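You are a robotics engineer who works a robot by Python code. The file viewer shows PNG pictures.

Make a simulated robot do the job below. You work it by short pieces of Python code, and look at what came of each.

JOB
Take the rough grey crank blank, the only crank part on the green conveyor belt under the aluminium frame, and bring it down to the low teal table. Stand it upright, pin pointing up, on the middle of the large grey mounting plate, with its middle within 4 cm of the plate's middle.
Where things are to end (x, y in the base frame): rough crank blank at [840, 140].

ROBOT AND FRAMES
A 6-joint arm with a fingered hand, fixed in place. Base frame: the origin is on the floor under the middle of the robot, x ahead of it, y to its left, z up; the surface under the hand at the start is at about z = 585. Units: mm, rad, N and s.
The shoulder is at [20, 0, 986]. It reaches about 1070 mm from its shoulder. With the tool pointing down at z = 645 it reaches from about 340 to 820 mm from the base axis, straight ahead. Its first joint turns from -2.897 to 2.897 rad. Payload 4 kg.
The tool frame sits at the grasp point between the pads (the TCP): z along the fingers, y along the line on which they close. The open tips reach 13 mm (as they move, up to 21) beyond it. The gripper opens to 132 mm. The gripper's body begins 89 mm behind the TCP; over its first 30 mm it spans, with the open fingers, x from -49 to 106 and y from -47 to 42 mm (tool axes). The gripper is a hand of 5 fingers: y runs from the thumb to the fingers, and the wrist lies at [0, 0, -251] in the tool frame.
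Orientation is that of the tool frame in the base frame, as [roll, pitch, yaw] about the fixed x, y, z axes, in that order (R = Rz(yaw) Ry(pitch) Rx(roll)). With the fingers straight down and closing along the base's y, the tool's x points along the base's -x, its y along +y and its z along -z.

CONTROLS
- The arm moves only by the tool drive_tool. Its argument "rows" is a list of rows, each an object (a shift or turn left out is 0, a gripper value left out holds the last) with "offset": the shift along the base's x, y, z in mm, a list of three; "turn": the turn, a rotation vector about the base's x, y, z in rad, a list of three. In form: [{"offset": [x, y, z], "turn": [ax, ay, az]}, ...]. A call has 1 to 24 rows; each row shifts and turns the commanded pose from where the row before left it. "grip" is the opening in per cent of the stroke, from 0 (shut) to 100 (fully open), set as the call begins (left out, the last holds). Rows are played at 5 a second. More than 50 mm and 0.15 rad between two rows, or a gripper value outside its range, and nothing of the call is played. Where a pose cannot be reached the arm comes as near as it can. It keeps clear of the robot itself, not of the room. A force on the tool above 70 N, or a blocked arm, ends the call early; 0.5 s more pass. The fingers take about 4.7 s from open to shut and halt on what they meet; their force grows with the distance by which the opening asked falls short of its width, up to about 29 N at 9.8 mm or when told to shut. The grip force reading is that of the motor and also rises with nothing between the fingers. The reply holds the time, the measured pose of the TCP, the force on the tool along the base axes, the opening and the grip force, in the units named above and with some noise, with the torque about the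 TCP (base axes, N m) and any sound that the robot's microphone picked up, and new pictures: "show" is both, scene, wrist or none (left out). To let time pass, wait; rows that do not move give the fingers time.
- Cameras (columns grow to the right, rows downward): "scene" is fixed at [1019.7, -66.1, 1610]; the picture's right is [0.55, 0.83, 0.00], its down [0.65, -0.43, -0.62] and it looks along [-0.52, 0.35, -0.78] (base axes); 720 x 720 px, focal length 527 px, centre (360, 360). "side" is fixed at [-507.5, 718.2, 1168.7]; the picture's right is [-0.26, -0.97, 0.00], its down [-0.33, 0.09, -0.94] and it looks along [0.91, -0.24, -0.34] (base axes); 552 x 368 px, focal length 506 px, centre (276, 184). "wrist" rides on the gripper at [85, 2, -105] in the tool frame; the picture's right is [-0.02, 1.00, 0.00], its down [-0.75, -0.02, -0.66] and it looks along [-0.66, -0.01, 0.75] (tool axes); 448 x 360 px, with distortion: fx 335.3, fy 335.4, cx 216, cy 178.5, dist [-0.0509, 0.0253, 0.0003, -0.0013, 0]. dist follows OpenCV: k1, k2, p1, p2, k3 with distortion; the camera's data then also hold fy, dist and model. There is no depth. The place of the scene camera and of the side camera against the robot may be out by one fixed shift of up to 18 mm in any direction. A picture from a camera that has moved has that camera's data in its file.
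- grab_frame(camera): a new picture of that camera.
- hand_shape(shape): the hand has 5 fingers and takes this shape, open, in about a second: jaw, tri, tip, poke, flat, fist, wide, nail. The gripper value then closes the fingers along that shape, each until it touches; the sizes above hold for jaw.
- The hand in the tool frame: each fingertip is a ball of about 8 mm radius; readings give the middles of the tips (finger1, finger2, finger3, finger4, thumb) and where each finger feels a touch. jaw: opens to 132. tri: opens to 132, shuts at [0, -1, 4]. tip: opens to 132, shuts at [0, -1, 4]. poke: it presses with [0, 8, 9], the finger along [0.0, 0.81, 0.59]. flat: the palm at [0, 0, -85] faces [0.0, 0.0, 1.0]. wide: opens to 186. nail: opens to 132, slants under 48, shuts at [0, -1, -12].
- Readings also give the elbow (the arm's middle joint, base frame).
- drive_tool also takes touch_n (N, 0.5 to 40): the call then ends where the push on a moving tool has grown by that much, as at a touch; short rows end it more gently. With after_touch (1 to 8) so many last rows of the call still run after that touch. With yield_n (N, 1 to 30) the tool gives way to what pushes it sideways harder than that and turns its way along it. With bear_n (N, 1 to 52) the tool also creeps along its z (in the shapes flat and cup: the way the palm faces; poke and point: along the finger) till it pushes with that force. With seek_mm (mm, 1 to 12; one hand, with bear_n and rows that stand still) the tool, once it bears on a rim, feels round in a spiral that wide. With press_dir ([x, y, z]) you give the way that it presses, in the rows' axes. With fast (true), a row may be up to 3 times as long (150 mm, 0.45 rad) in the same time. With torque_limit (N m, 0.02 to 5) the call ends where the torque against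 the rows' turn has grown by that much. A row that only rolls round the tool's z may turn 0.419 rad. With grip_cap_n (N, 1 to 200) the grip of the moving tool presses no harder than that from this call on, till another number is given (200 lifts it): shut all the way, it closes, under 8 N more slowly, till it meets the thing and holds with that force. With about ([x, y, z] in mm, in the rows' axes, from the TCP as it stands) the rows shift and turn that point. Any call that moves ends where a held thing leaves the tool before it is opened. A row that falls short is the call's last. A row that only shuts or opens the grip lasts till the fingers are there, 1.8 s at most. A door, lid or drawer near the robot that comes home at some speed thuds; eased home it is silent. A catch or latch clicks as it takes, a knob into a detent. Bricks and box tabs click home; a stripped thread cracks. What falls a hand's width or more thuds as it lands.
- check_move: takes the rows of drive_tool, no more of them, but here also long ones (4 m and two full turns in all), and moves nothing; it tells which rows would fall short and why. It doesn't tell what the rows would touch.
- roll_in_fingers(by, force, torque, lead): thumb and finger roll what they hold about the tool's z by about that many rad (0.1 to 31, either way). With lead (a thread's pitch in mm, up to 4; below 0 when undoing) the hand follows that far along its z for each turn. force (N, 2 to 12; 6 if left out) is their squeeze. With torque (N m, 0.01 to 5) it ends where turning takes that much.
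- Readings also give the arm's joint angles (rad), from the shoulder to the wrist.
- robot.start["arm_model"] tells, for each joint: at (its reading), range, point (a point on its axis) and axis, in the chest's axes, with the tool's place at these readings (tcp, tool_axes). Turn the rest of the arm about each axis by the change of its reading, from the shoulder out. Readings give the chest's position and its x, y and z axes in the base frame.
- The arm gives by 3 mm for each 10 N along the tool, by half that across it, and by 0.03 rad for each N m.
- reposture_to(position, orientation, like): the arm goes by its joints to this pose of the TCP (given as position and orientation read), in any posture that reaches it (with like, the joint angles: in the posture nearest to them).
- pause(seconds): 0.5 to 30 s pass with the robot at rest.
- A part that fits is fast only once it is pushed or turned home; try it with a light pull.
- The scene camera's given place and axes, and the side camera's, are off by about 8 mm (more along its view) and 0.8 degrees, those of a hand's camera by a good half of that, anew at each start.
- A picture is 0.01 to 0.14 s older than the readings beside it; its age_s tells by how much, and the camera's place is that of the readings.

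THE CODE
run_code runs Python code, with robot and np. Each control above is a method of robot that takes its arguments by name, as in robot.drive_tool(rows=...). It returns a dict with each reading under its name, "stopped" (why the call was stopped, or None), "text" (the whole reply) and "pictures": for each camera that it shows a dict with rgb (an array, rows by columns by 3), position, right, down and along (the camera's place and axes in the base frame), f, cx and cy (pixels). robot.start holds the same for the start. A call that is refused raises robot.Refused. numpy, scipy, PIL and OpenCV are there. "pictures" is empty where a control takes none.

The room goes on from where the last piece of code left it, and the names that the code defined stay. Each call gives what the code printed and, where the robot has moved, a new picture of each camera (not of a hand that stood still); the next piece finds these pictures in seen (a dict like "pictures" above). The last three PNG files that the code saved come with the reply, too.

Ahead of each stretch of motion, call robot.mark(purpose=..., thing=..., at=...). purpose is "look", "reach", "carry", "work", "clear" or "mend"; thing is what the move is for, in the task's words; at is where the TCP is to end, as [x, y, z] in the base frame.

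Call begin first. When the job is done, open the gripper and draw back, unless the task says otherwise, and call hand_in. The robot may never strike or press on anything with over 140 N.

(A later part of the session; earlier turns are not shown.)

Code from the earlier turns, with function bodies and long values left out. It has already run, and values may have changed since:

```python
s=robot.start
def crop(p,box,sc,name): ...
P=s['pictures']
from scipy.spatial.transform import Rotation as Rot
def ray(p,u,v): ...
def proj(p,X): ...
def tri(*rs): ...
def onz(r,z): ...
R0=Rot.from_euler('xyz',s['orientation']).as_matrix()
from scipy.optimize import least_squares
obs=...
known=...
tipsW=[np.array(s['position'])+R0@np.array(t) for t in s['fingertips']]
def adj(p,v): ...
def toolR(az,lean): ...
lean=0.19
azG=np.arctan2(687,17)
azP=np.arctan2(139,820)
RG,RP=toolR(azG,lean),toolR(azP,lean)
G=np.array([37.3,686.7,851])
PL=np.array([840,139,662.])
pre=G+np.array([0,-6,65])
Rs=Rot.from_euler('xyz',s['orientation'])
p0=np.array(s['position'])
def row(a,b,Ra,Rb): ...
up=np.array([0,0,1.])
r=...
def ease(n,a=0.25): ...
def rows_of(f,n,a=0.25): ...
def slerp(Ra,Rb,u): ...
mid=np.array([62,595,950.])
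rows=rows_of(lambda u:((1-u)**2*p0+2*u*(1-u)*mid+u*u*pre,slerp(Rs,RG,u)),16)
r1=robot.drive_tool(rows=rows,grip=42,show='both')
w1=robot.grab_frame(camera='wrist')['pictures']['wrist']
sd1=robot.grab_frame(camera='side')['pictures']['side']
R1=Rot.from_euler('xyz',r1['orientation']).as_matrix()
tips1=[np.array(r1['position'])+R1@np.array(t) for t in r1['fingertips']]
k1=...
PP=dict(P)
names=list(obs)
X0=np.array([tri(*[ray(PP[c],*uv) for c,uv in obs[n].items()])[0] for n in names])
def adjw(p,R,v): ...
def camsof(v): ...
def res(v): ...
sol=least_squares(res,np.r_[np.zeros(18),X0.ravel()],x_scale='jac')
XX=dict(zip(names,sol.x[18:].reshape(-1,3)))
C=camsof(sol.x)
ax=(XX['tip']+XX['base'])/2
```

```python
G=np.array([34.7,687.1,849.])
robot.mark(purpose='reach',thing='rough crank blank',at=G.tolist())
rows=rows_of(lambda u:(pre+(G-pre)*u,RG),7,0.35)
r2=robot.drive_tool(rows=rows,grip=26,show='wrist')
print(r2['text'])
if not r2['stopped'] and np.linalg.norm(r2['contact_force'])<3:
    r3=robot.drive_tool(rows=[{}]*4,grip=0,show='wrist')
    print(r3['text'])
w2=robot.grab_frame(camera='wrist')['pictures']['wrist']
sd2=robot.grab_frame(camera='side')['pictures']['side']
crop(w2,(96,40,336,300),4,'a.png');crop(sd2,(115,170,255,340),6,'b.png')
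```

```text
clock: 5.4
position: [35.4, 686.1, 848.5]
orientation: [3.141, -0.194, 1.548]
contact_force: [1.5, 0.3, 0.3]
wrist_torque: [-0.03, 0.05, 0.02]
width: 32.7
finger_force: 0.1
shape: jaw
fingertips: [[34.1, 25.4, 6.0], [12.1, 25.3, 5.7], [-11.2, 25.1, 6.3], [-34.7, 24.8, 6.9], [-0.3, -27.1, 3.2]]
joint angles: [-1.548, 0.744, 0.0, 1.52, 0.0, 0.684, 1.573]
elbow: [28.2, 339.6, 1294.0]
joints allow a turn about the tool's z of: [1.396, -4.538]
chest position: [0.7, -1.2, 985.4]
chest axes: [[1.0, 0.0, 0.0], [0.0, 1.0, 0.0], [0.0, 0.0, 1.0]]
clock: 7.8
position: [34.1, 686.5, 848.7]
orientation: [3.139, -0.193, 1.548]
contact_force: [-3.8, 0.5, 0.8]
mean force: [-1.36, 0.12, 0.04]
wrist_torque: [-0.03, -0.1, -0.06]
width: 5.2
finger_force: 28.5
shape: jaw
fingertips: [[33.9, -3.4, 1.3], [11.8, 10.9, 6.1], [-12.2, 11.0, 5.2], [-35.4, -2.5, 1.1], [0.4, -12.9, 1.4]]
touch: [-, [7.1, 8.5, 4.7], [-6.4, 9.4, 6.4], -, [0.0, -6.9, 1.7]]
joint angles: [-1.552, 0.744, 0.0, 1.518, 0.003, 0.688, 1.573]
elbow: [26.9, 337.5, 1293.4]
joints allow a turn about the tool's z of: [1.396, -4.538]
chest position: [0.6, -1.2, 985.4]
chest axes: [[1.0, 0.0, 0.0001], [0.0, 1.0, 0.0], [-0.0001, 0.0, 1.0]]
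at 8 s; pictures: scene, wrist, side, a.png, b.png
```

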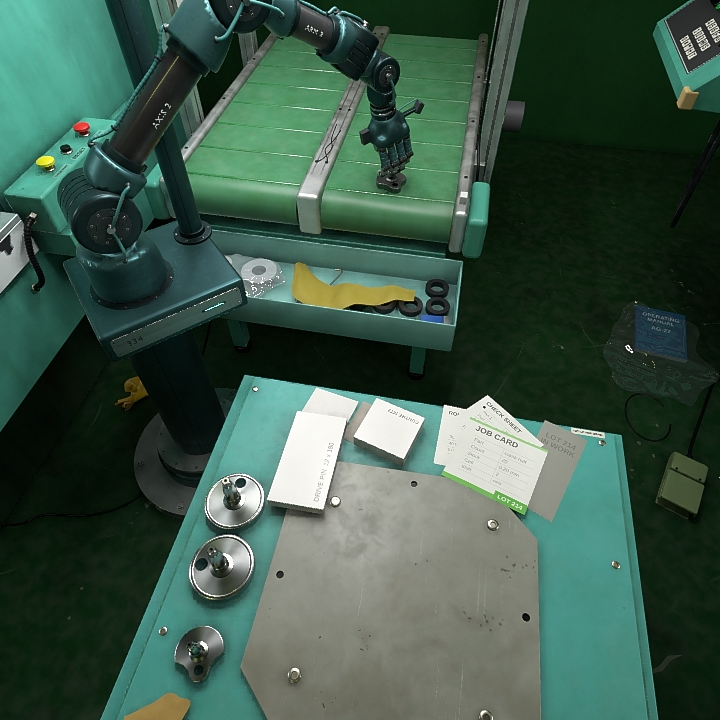

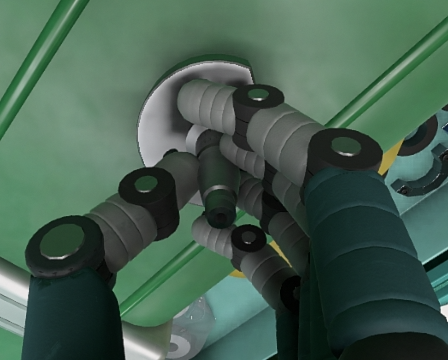

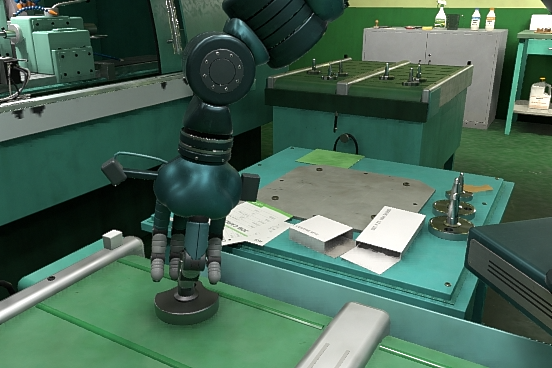

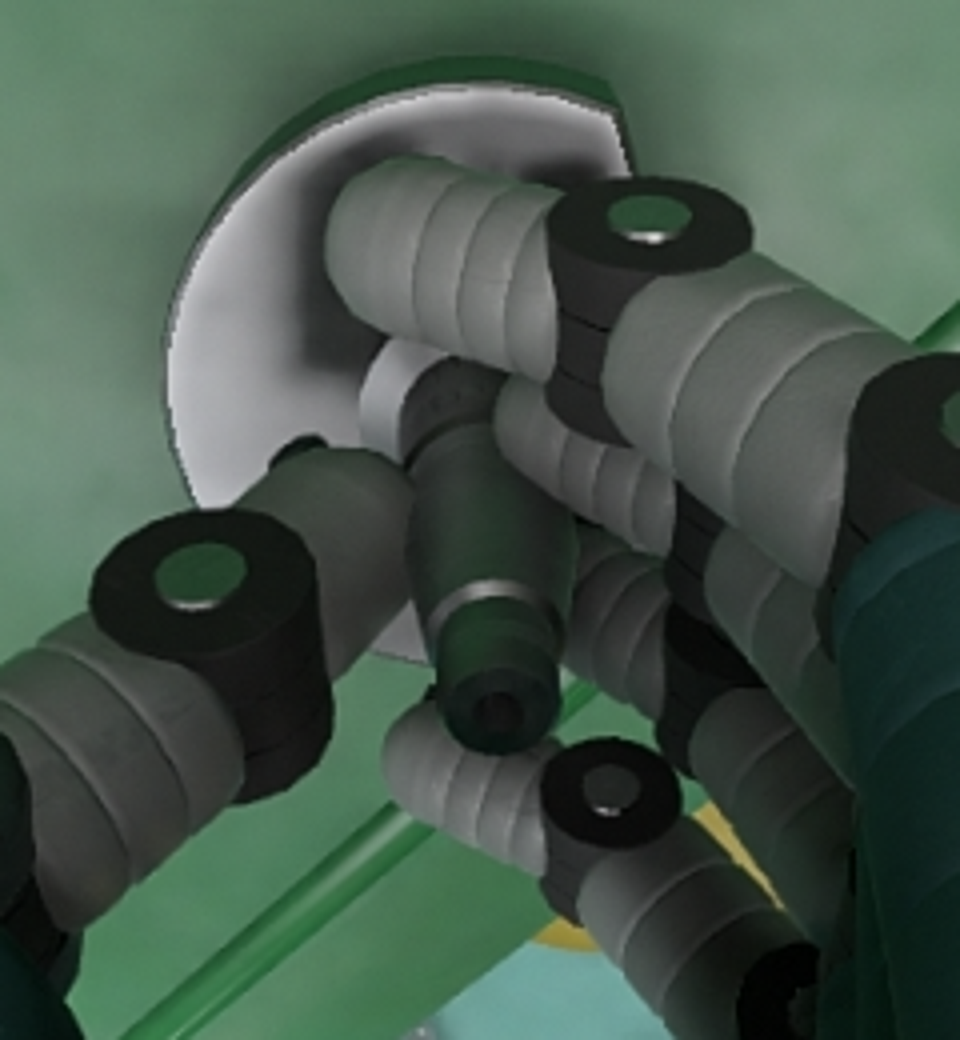

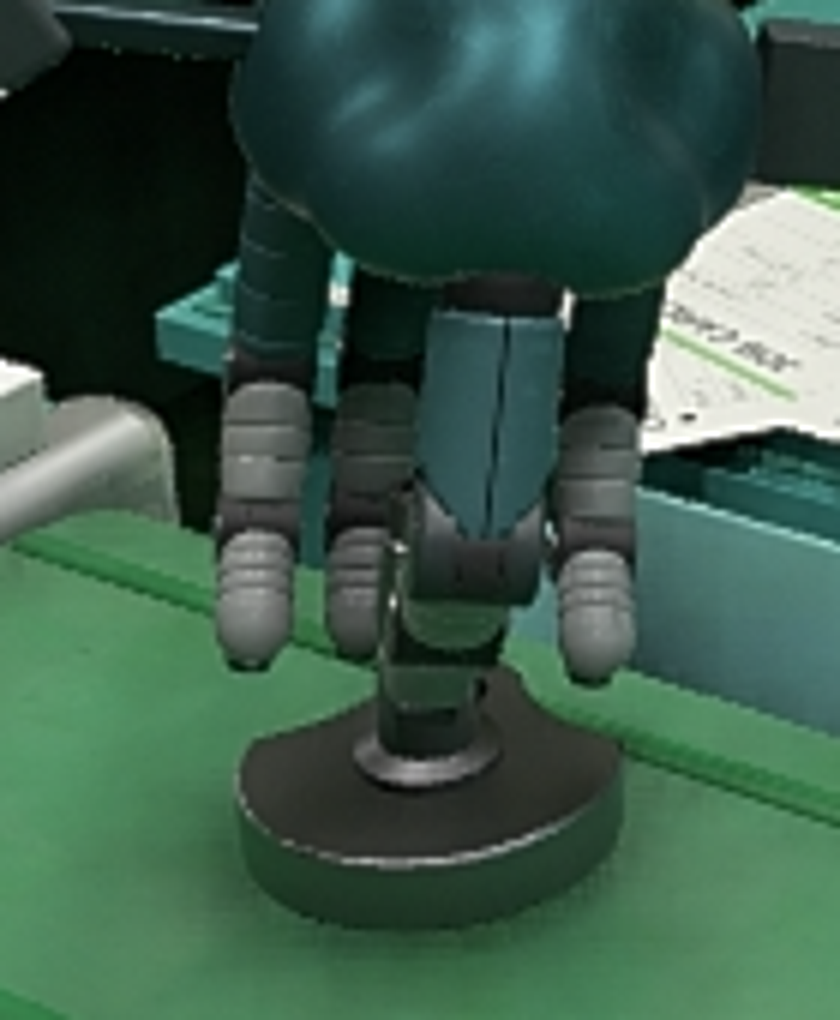

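```python
L=G+np.array([12,-10,70.])
robot.mark(purpose='carry',thing='rough crank blank',at=[840,139,659])
rows=rows_of(lambda u:(G+np.array([12*u*u,-10*u*u,70*u]),RG),7,0.45)
r4=robot.drive_tool(rows=rows)
print(r4['text'])
w3=robot.grab_frame(camera='wrist')['pictures']['wrist']
sd3=robot.grab_frame(camera='side')['pictures']['side']
crop(w3,(96,40,336,300),4,'a.png');crop(sd3,(120,130,260,300),6,'b.png')
```

```text
clock: 9.5
position: [46.7, 675.3, 919.9]
orientation: [-3.141, -0.192, 1.547]
contact_force: [0.8, 0.0, -6.3]
wrist_torque: [0.02, -0.05, 0.01]
width: 3.6
finger_force: 28.9
shape: jaw
fingertips: [[35.3, -3.1, 1.2], [12.0, 12.4, 7.6], [-12.1, 11.1, 5.8], [-34.9, -3.3, 0.7], [0.4, -12.0, 1.9]]
touch: [-, [7.4, 8.8, 6.6], [-6.5, 9.7, 6.6], -, [-0.4, -5.3, 3.3]]
joint angles: [-1.531, 0.642, 0.0, 1.496, -0.003, 0.808, 1.559]
elbow: [33.2, 306.3, 1326.9]
joints allow a turn about the tool's z of: [1.396, -4.538]
chest position: [0.7, -1.2, 985.4]
chest axes: [[1.0, 0.0, 0.0], [0.0, 1.0, 0.0], [0.0, 0.0, 1.0]]
at 10 s; pictures: scene, wrist, side, a.png, b.png
```

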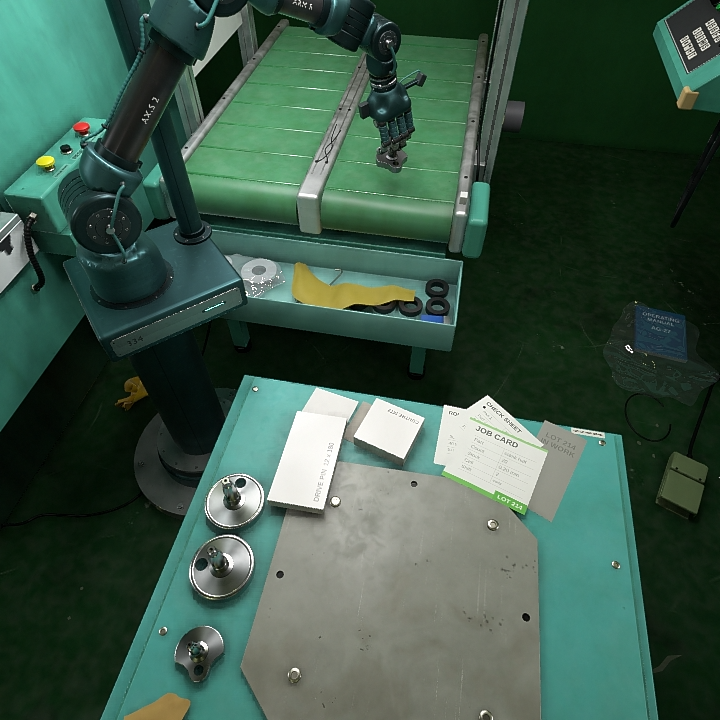

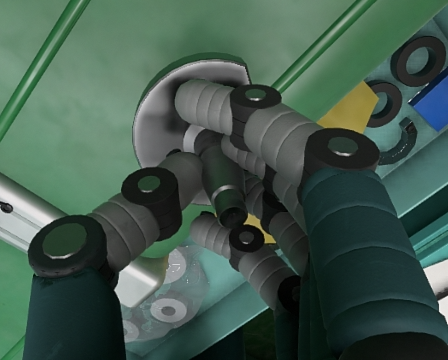

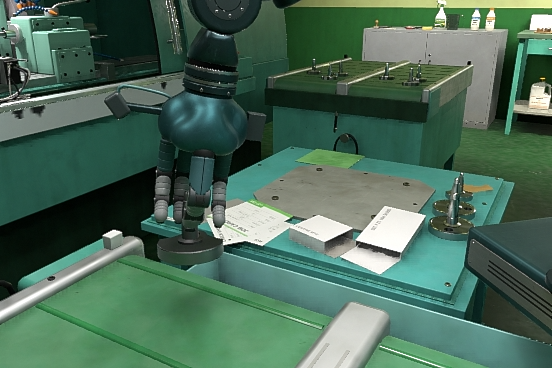

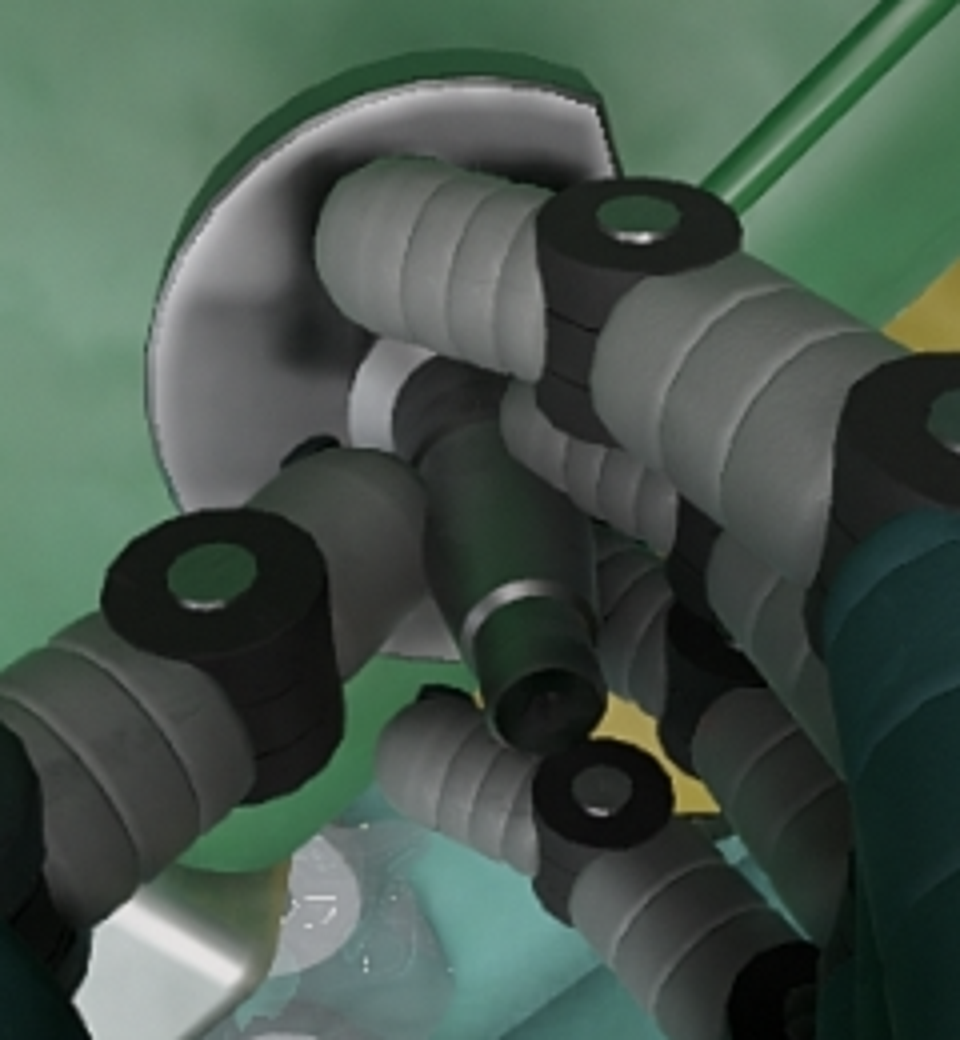

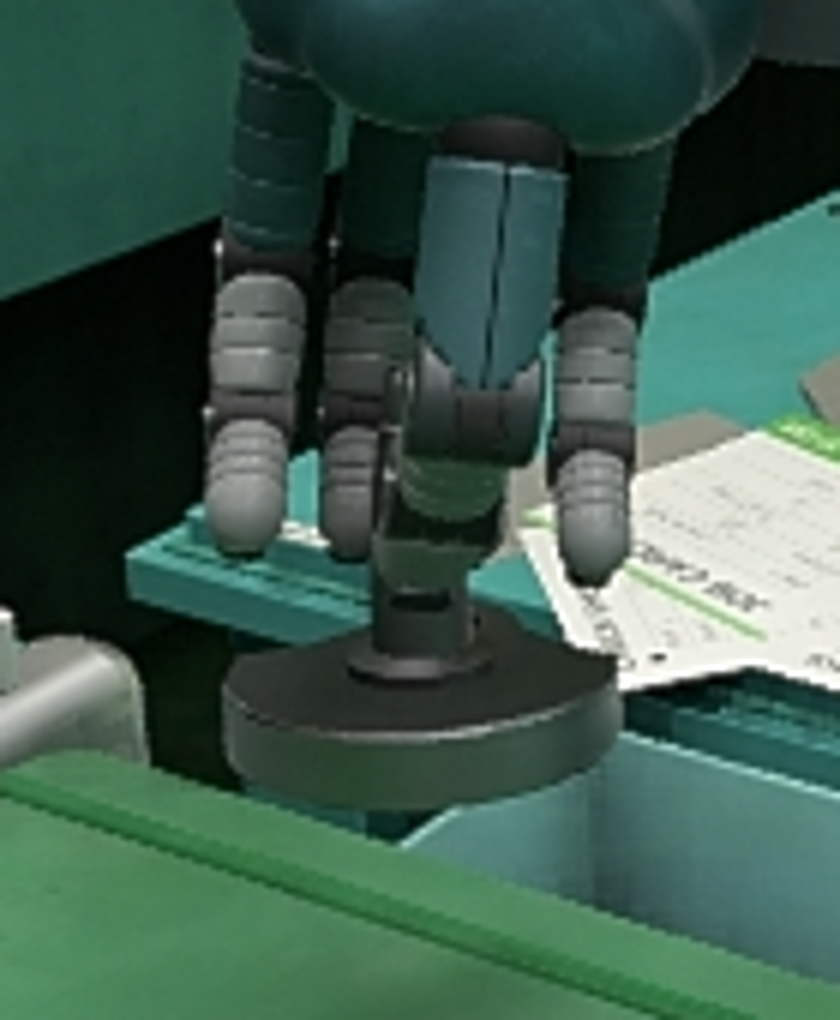

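```python
def Rof(r):return Rot.from_euler('xyz',r['orientation'])
def wcam(w,r):return adjw(w,Rof(r).as_matrix(),sol.x[12:18])
# outline of the web's top, from the first wrist picture
outl=[(590,68),(470,42),(350,66),(255,135),(195,235),(177,345),(200,450),(270,550),(370,610),(457,627)]
O=np.array([onz(ray(C['w1'],116+a/5,20+b/5),815.5) for a,b in outl])-XX['base']
print(np.linalg.norm(O[:,:2],axis=1).round(1))
rad=np.linalg.norm(O[:,:2],axis=1).mean();Lp=XX['tip'][2]-XX['base'][2]
def fitblank(r,items,tips):
    def f(v):
        c=v[:3];n=np.array([v[3],v[4],1]);n/=np.linalg.norm(n);e=[]
        for cam,uv in items:
            o,d=ray(cam,*uv);X=o+d*((c-o)@n)/(d@n);q=X-c
            e.append((np.linalg.norm(q)-rad)*max(abs(d@n),.4))
        for cam,uv in tips:
            o,d=ray(cam,*uv);e+=list(2*np.cross(c+n*Lp-o,d))
        return e
    z=least_squares(f,np.r_[np.array(r['position'])-[0,0,33],0,0],x_scale='jac')
    n=np.array([z.x[3],z.x[4],1]);return z.x[:3],n/np.linalg.norm(n),z.cost
cw=wcam(w3,r4)
items=[(cw,(96+a/4,40+b/4)) for a,b in [(594,102),(470,78),(350,100),(250,165),(180,265),(151,380),(182,503),(420,657)]]
items+=[(C['side'],(120+a/6,130+b/6)) for a,b in [(224,692),(300,728),(400,736),(520,725),(620,675)]]
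c3,n3,cost=fitblank(r4,items,[(cw,(96+546/4,40+710/4))])
print(c3.round(1),n3.round(3),cost,np.degrees(np.arccos(n3[2])))
print('tool',Rof(r4).inv().apply(c3-r4['position']).round(1),Rof(r4).inv().apply(n3).round(3))
```

```text
[39.3 39.2 39.1 38.8 38.7 38.8 39.1 39.5 39.4 39.3]
[ 46.1 677.  886.7] [ 0.112 -0.03   0.993] 0.8276533044747694 6.641501270657159
tool [-4.7 -0.7 32.9] [ 0.163  0.112 -0.98 ]
at 10 s; pictures: none, as the robot has not moved
```

```python
def level(R,nt):
    n=R.apply(nt);a=np.cross(n,up);return Rot.from_rotvec(a/np.linalg.norm(a)*np.arccos(n[2]))*R
ct=Rof(r4).inv().apply(c3-r4['position']);nt=Rof(r4).inv().apply(n3)
RP2=level(RP,nt)
H=np.array([839.5,138.5,609+16+40])-RP2.apply(ct)
uu=np.linspace(0,1,400)
path=np.c_[L[0]+(H[0]-L[0])*uu,L[1]+(H[1]-L[1])*uu,L[2]+(H[2]-L[2])*uu**1.9]
sl=np.r_[0,np.cumsum(np.linalg.norm(np.diff(path,axis=0),axis=1))]
f=lambda u:(np.array([np.interp(u*sl[-1],sl,path[:,i]) for i in range(3)]),slerp(RG,RP2,u))
rows=rows_of(f,24,0.167)
mx=max(np.linalg.norm(q['offset']) for q in rows);print(H,mx)
ck=robot.check_move(rows=rows)['text'];print(ck)
ck2=robot.check_move(rows=[row(L,H,RG,RP2),dict(offset=[0,0,-52])])['text'];print(ck2)
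if mx<50 and ck.startswith('every row') and ck2.startswith('every row'):
    robot.mark(purpose='carry',thing='rough crank blank',at=(H-40*up).tolist())
    r5=robot.drive_tool(rows=rows);print(r5['text'])
    w4=robot.grab_frame(camera='wrist')['pictures']['wrist']
    sd4=robot.grab_frame(camera='side')['pictures']['side']
    sc4=robot.grab_frame(camera='scene')['pictures']['scene']
    crop(w4,(96,40,336,300),4,'a.png');crop(sd4,(305,130,385,210),10,'b.png');crop(sc4,(340,520,460,640),8,'c.png')
```

```text
[838.26966622 141.4013256  698.11853097] 49.409272384698376
every row is in reach
fingertips at the last pose, as now bent (base frame): [[872.0, 151.0, 702.0], [853.0, 131.0, 694.0], [830.0, 126.0, 691.0], [804.0, 138.0, 691.0], [837.0, 152.0, 694.0]]
every row is in reach
fingertips at the last pose, as now bent (base frame): [[872.0, 151.0, 650.0], [853.0, 131.0, 642.0], [830.0, 126.0, 639.0], [804.0, 138.0, 639.0], [837.0, 152.0, 643.0]]
clock: 14.7
position: [839.0, 140.7, 696.9]
orientation: [3.026, -0.157, 0.188]
contact_force: [0.7, 0.2, -5.3]
wrist_torque: [0.02, 0.03, 0.0]
width: 2.9
finger_force: 29.2
shape: jaw
fingertips: [[35.3, -3.1, 1.2], [11.5, 11.7, 5.6], [-11.6, 11.4, 5.4], [-34.9, -3.3, 0.7], [0.3, -12.9, 2.6]]
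touch: [-, [7.2, 9.1, 4.7], [-6.3, 8.5, 6.6], -, [0.1, -5.6, 2.8]]
joint angles: [-0.229, 1.33, 0.0, 0.667, 0.22, 0.981, 1.428]
elbow: [461.2, 103.1, 1057.3]
joints allow a turn about the tool's z of: [1.571, -4.363]
chest position: [0.8, -1.2, 985.4]
chest axes: [[1.0, 0.0, -0.0001], [0.0, 1.0, 0.0], [0.0001, 0.0, 1.0]]
at 15 s; pictures: scene, wrist, side, a.png, b.png, c.png
```

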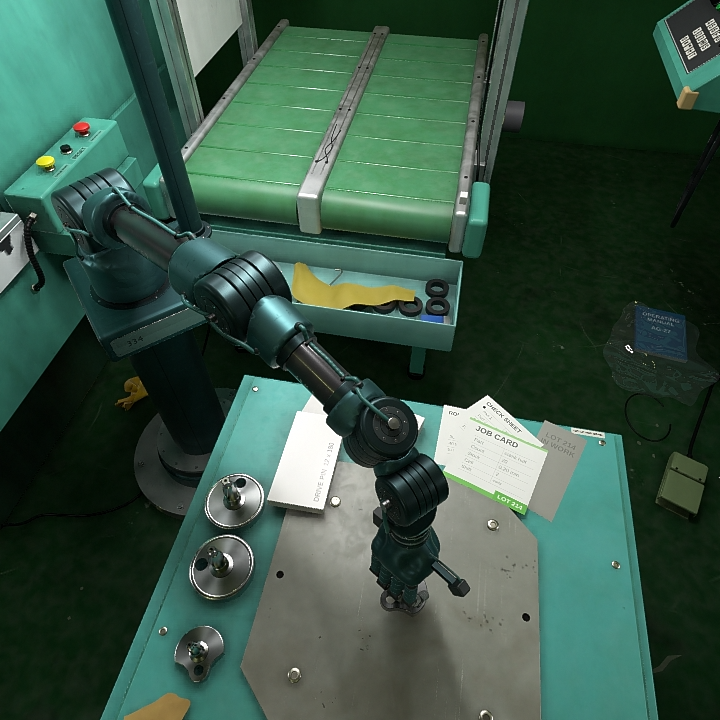

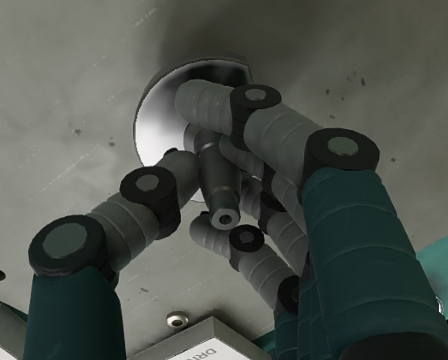

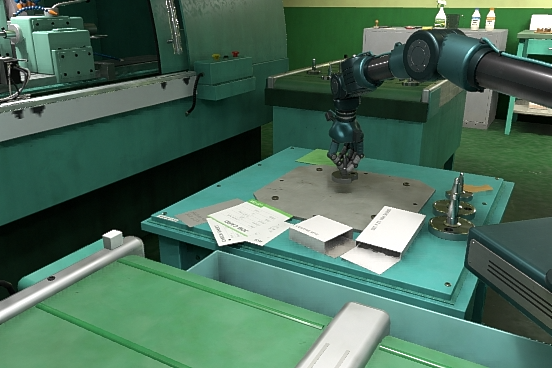

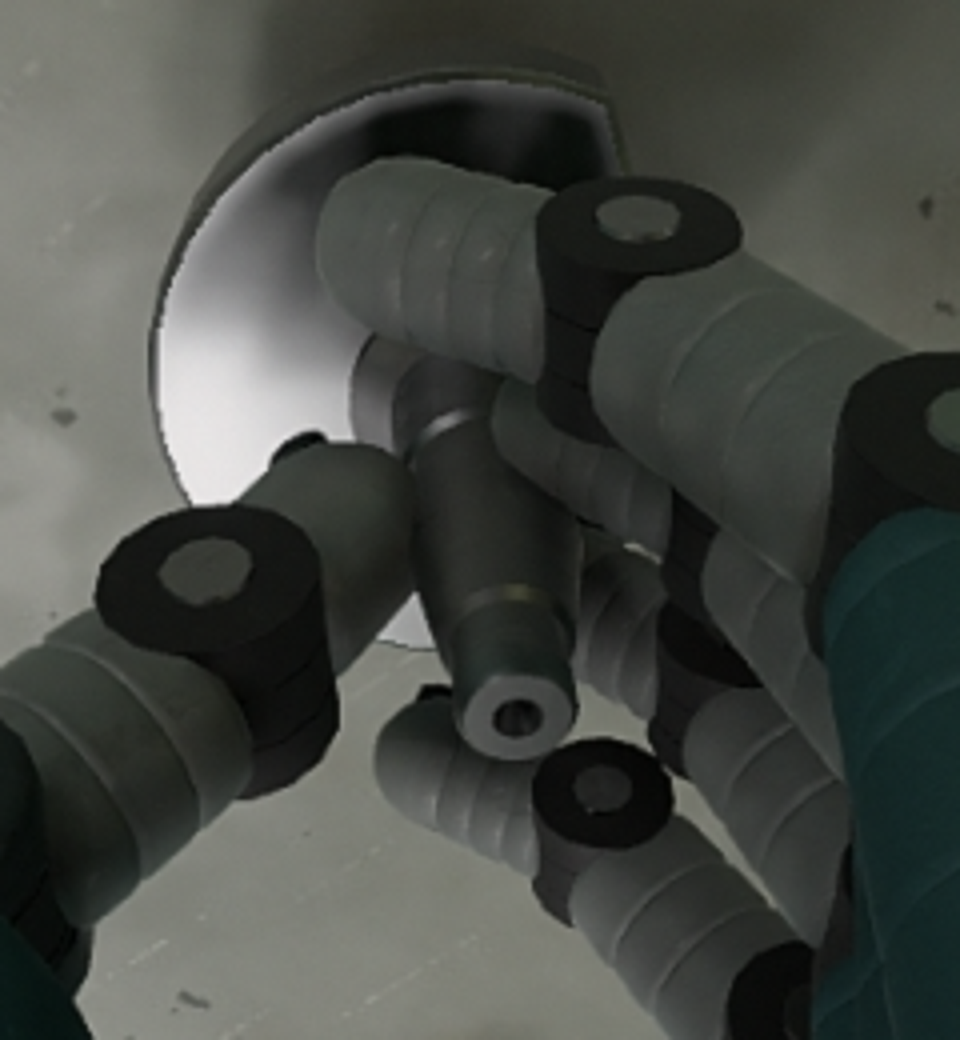

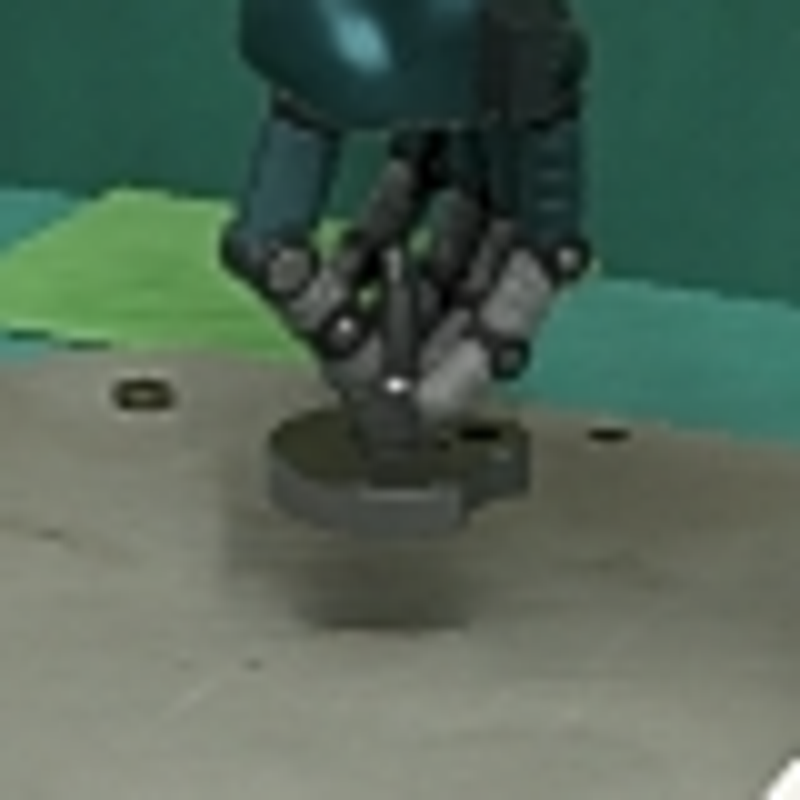

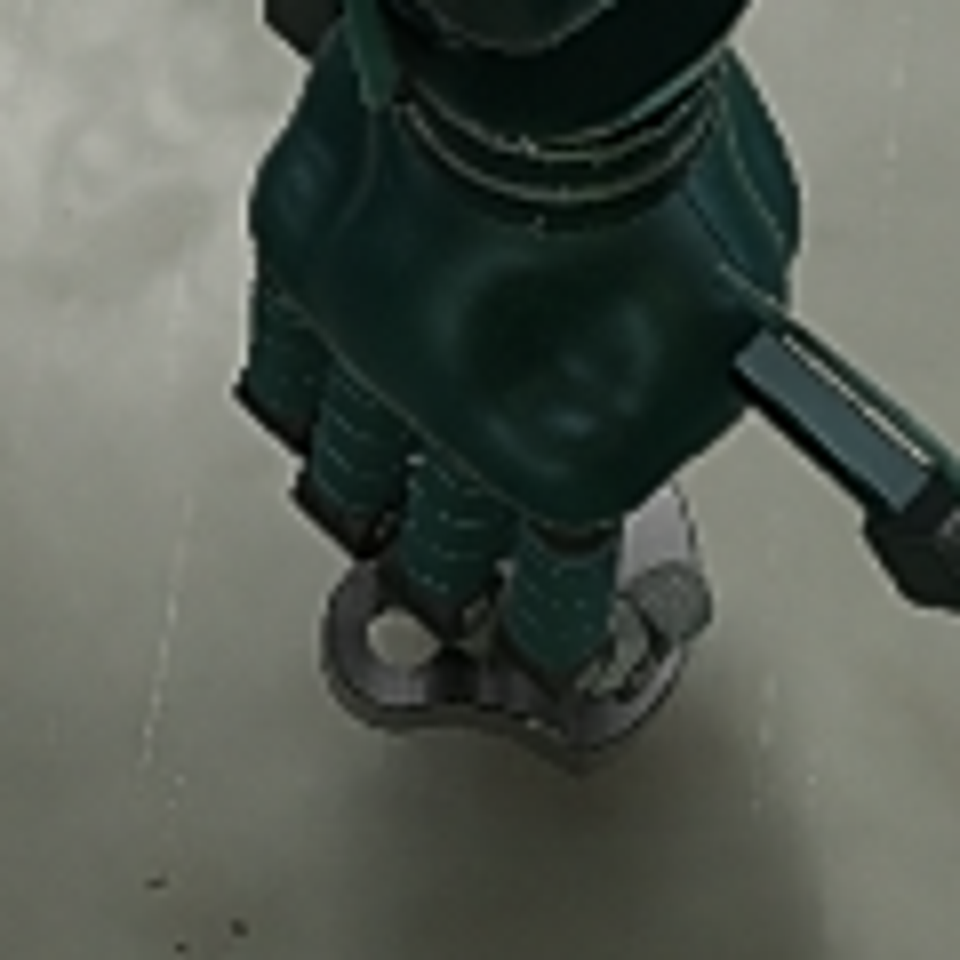

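```python
nt2=np.array([0.155,0.068,-0.985]);nt2/=np.linalg.norm(nt2)
RP3=level(RP2,nt2)
E=np.array([839.5,138.5,609+16])-RP3.apply(ct)
dz=[3,5,5,5,5,5,4,3,2.5]+[2]*9
zs=np.r_[0,np.cumsum(dz)]
ps=[]
for z in zs:
    u=min(1,z/28);ps.append((np.r_[H[:2]+(E-H)[:2]*u,H[2]-z],slerp(RP2,RP3,u)))
rows=[row(A[0],B[0],A[1],B[1]) for A,B in zip(ps,ps[1:])]
robot.mark(purpose='carry',thing='rough crank blank',at=E.tolist())
r6=robot.drive_tool(rows=rows,touch_n=6);print(r6['text'])
w5=robot.grab_frame(camera='wrist')['pictures']['wrist']
sd5=robot.grab_frame(camera='side')['pictures']['side']
crop(w5,(96,40,336,300),4,'a.png');crop(sd5,(305,130,385,210),10,'b.png')
```

```text
clock: 17.7
position: [838.1, 139.8, 659.9]
orientation: [3.073, -0.158, 0.182]
contact_force: [0.7, 0.2, -3.4]
wrist_torque: [0.08, 0.02, 0.0]
width: 1.8
finger_force: 28.7
shape: jaw
fingertips: [[35.3, -3.1, 1.2], [11.5, 11.7, 5.6], [-11.6, 11.4, 5.4], [-34.9, -3.3, 0.7], [0.3, -12.9, 2.6]]
touch: [-, [7.1, 8.8, 5.1], [-6.2, 7.7, 7.2], -, [0.1, -7.1, 4.1]]
joint angles: [-0.204, 1.382, 0.0, 0.653, 0.126, 0.948, 1.492]
elbow: [465.2, 90.2, 1034.0]
joints allow a turn about the tool's z of: [1.396, -4.363]
chest position: [0.8, -1.2, 985.4]
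chest axes: [[1.0, 0.0, -0.0001], [0.0, 1.0, 0.0], [0.0001, 0.0, 1.0]]
stopped in row 13: the force on the tool changed by as much as was asked; the commanded pose now lies on the row's line, as far along as the tool got
at 18 s; pictures: scene, wrist, side, a.png, b.png
```

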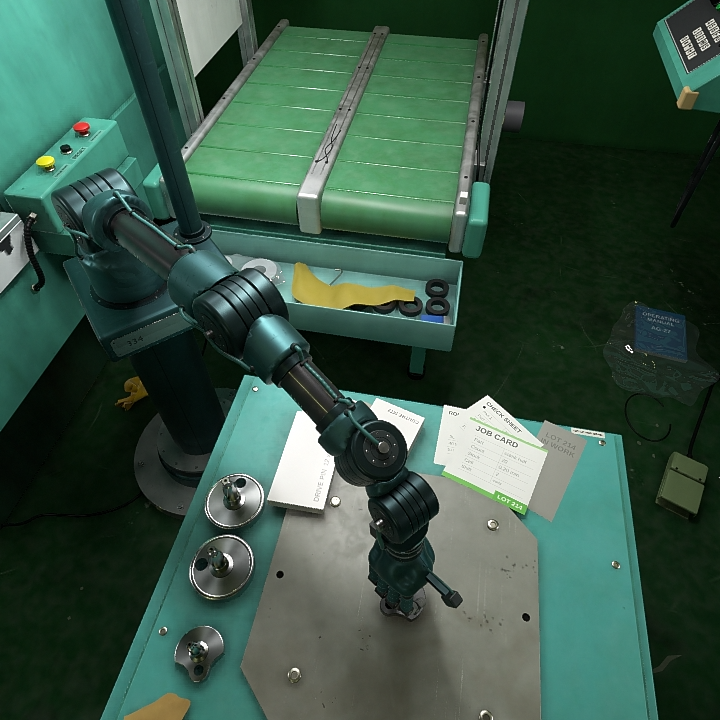

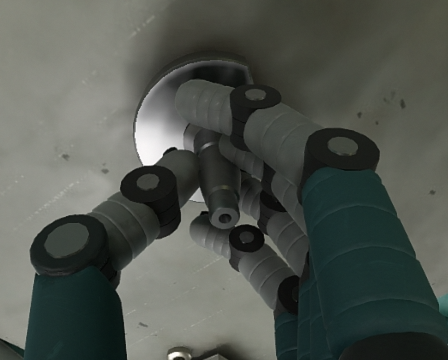

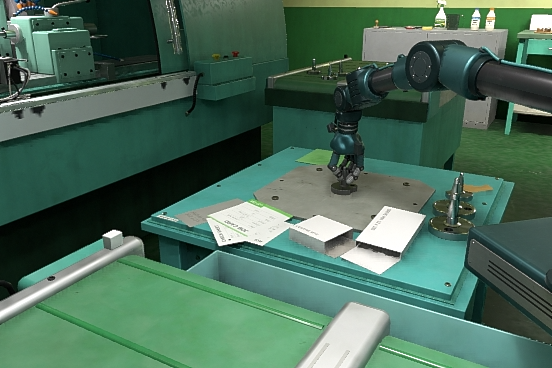

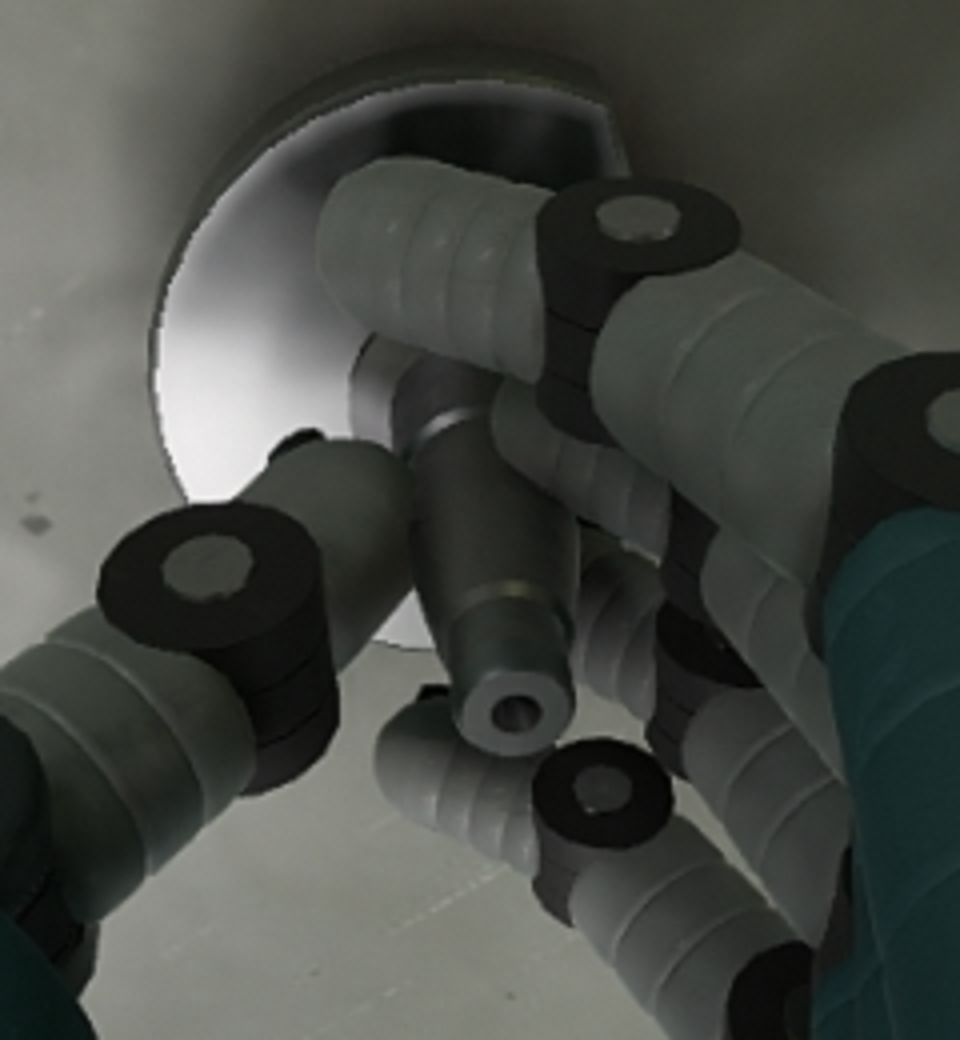

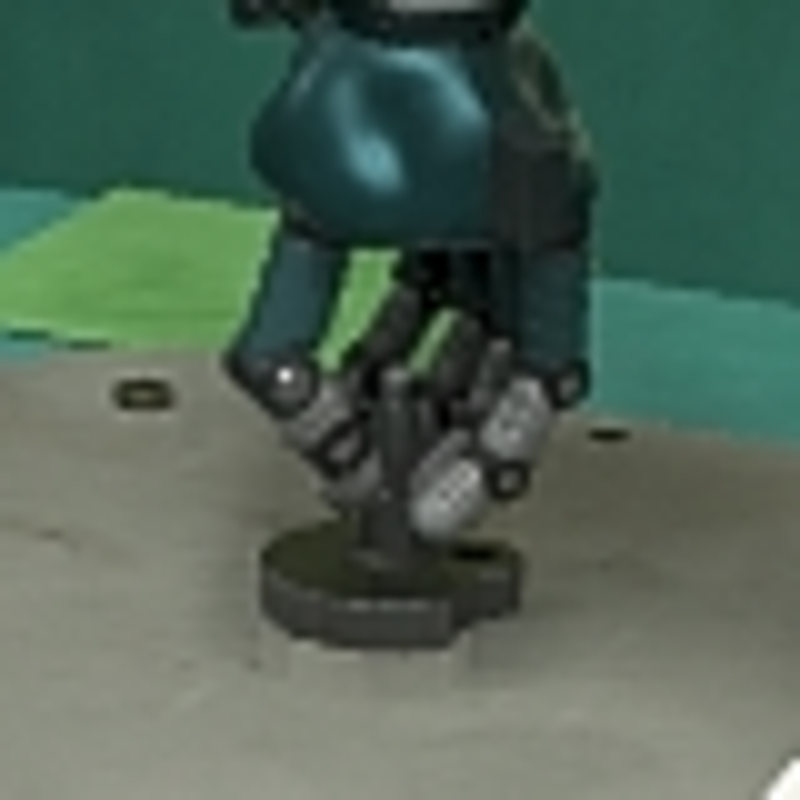

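```python
pe=np.array(r6['position']);END=pe+[-45,-8,150]
robot.mark(purpose='clear',thing='rough crank blank',at=END.tolist())
r7=robot.drive_tool(rows=[dict(offset=[0,0,-1])]+[{}]*3,grip=36);print(r7['text'])
if r7['width']>35 and not r7['stopped']:
    rows=rows_of(lambda u:(np.array([-45*u*u,-8*u*u,151*u]),RP3),10,0.35)
    r8=robot.drive_tool(rows=rows,grip=85);print(r8['text'])
w6=robot.grab_frame(camera='wrist')['pictures']['wrist']
sd6=robot.grab_frame(camera='side')['pictures']['side']
sc6=robot.grab_frame(camera='scene')['pictures']['scene']
crop(w6,(140,0,300,160),6,'a.png');crop(sd6,(305,130,385,210),10,'b.png');crop(sc6,(340,540,460,660),8,'c.png')
```

```text
clock: 18.9
position: [838.3, 139.0, 658.7]
orientation: [3.072, -0.159, 0.182]
contact_force: [-0.3, 0.1, -0.4]
mean force: [-0.75, -0.22, 0.46]
wrist_torque: [0.03, 0.01, 0.01]
width: 29.2
finger_force: 0.1
shape: jaw
fingertips: [[34.9, 16.0, 4.0], [12.1, 25.3, 4.9], [-12.2, 25.2, 5.2], [-34.1, 16.3, 3.7], [0.2, -26.6, 3.0]]
joint angles: [-0.204, 1.384, 0.0, 0.653, 0.127, 0.944, 1.491]
elbow: [461.8, 88.6, 1030.5]
joints allow a turn about the tool's z of: [1.396, -4.363]
chest position: [0.7, -1.2, 985.4]
chest axes: [[1.0, 0.0, 0.0], [0.0, 1.0, 0.0], [0.0, 0.0, 1.0]]
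at 19 s; pictures: scene, wrist, side, a.png, b.png, c.png
```

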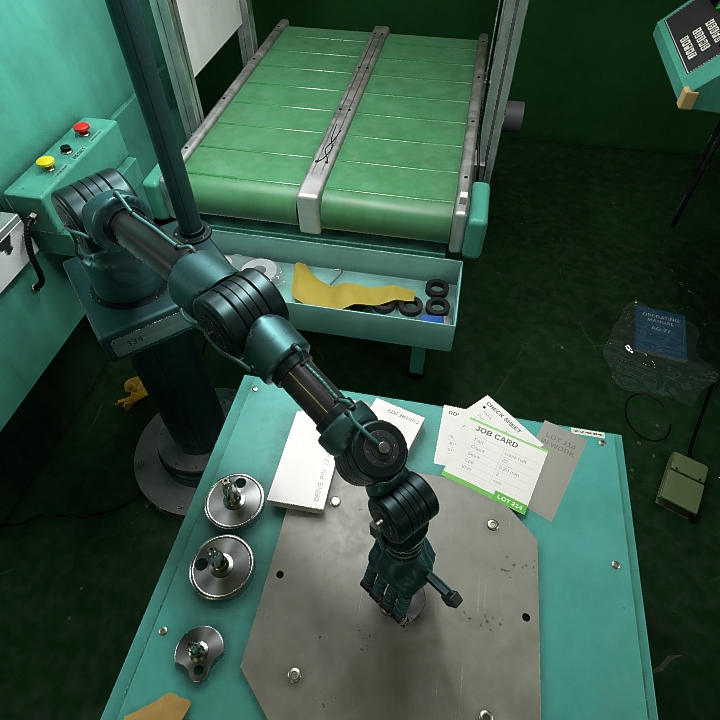

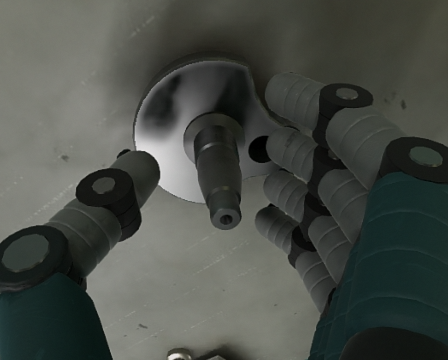

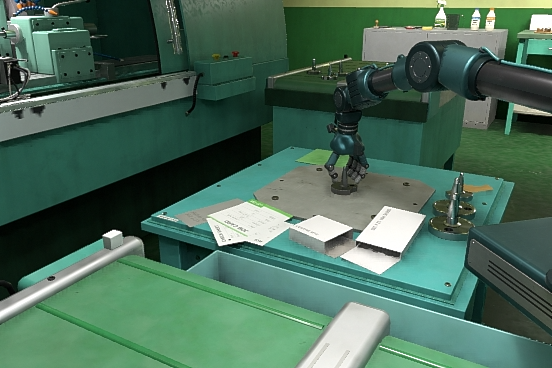

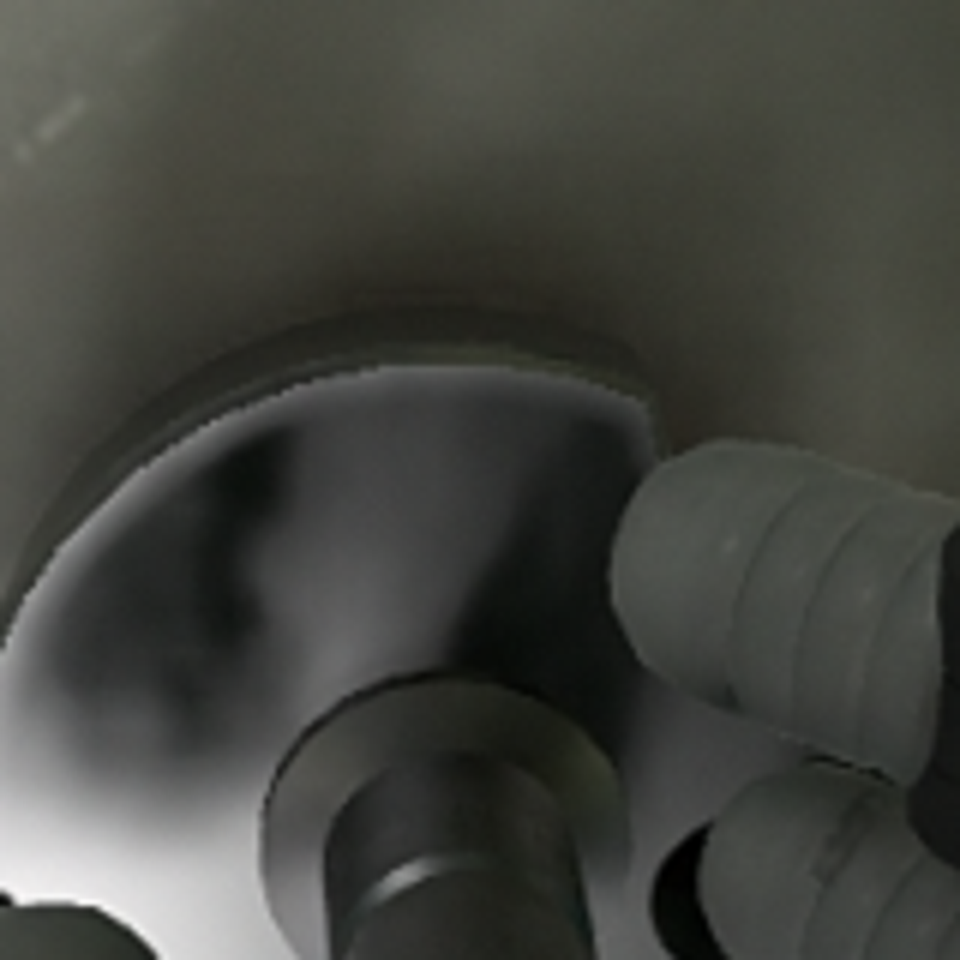

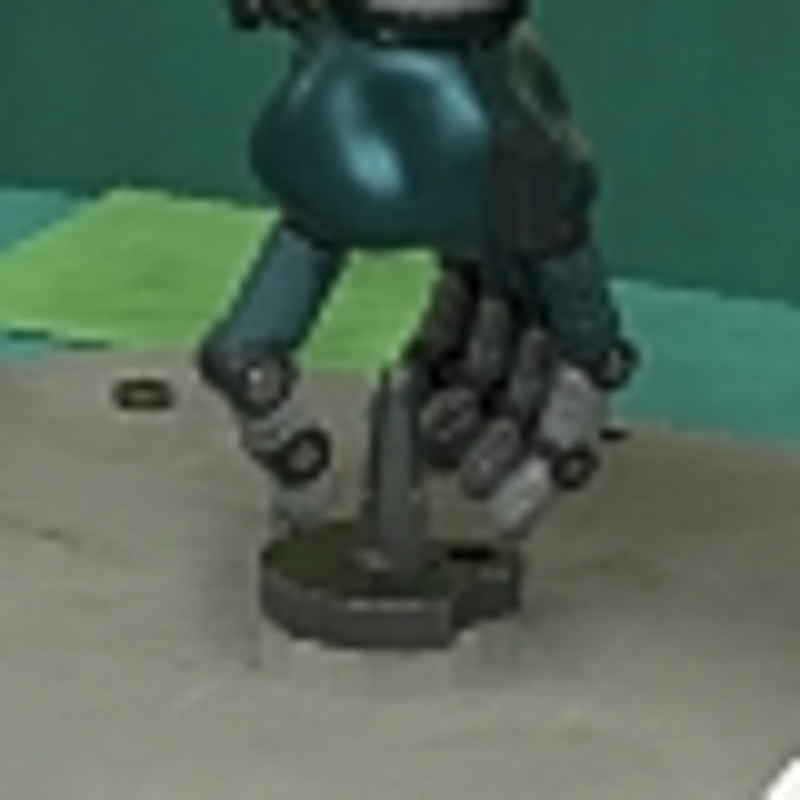

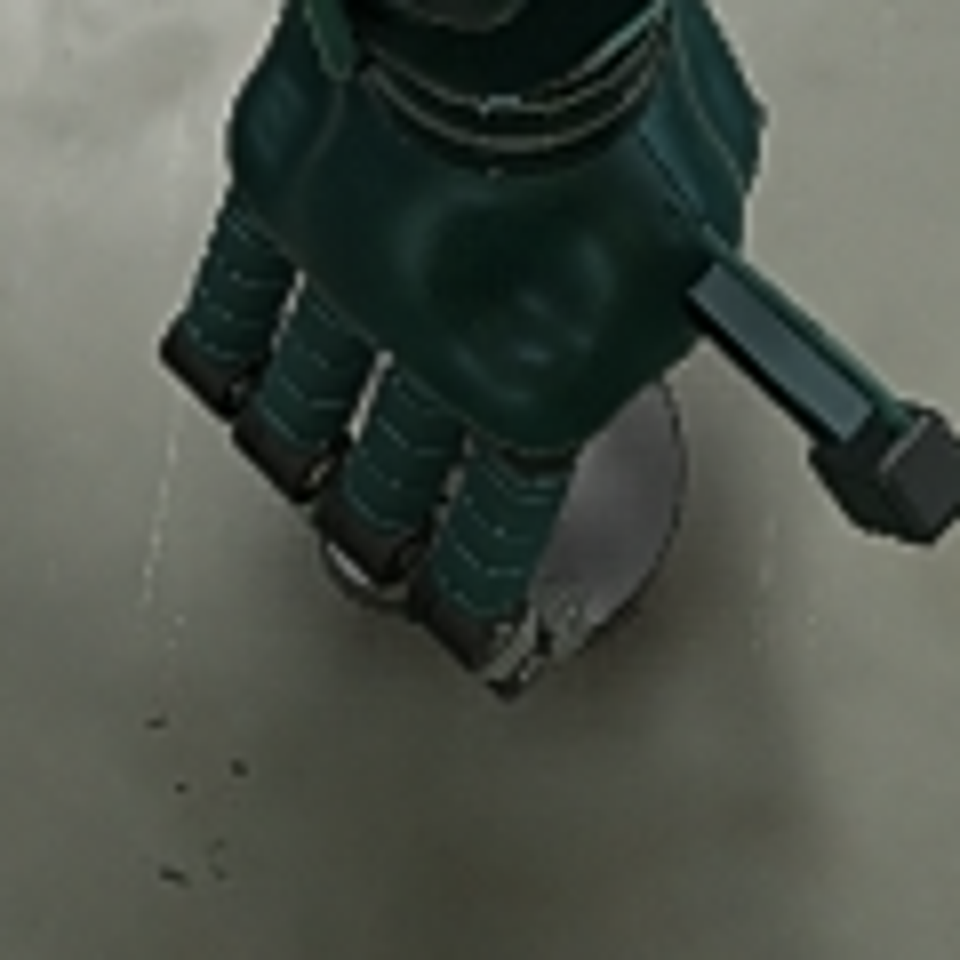

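```python
END=np.array(r7['position'])+[-70,-12,150]
robot.mark(purpose='clear',thing='rough crank blank',at=END.tolist())
rows=rows_of(lambda u:(np.array([-70*u*u,-12*u*u,150*u]),RP3),11,0.35)
r8=robot.drive_tool(rows=rows,grip=100);print(r8['text'])
w7=robot.grab_frame(camera='wrist')['pictures']['wrist']
sd7=robot.grab_frame(camera='side')['pictures']['side']
sc7=robot.grab_frame(camera='scene')['pictures']['scene']
print('pin base',onz(ray(wcam(w6,r7),214,140),626),'tip',onz(ray(wcam(w6,r7),226,219),688.5))
print('plate middle',np.mean([XX[k] for k in 'ABCD'],0).round(1))
crop(sd7,(305,130,385,210),10,'b.png');crop(sc7,(340,540,460,660),8,'c.png')
```

```text
clock: 21.8
position: [769.3, 126.8, 808.9]
orientation: [3.072, -0.159, 0.182]
contact_force: [0.5, -0.2, -1.2]
wrist_torque: [-0.01, -0.02, 0.01]
width: 132.0
finger_force: 0.1
shape: jaw
fingertips: [[35.0, 73.8, 4.8], [11.7, 74.1, 4.7], [-12.4, 73.6, 5.0], [-35.0, 74.5, 4.5], [0.6, -77.2, 2.9]]
joint angles: [-0.206, 0.963, 0.0, 1.169, 0.113, 0.848, 1.51]
elbow: [406.3, 79.4, 1214.4]
joints allow a turn about the tool's z of: [1.396, -4.538]
chest position: [0.7, -1.2, 985.4]
chest axes: [[1.0, 0.0, 0.0], [0.0, 1.0, 0.0], [0.0, 0.0, 1.0]]
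pin base [841.5 135.8 626. ] tip [841.8 135.9 688.5]
plate middle [840.  137.  612.5]
at 22 s; pictures: scene, wrist, side, b.png, c.png
```

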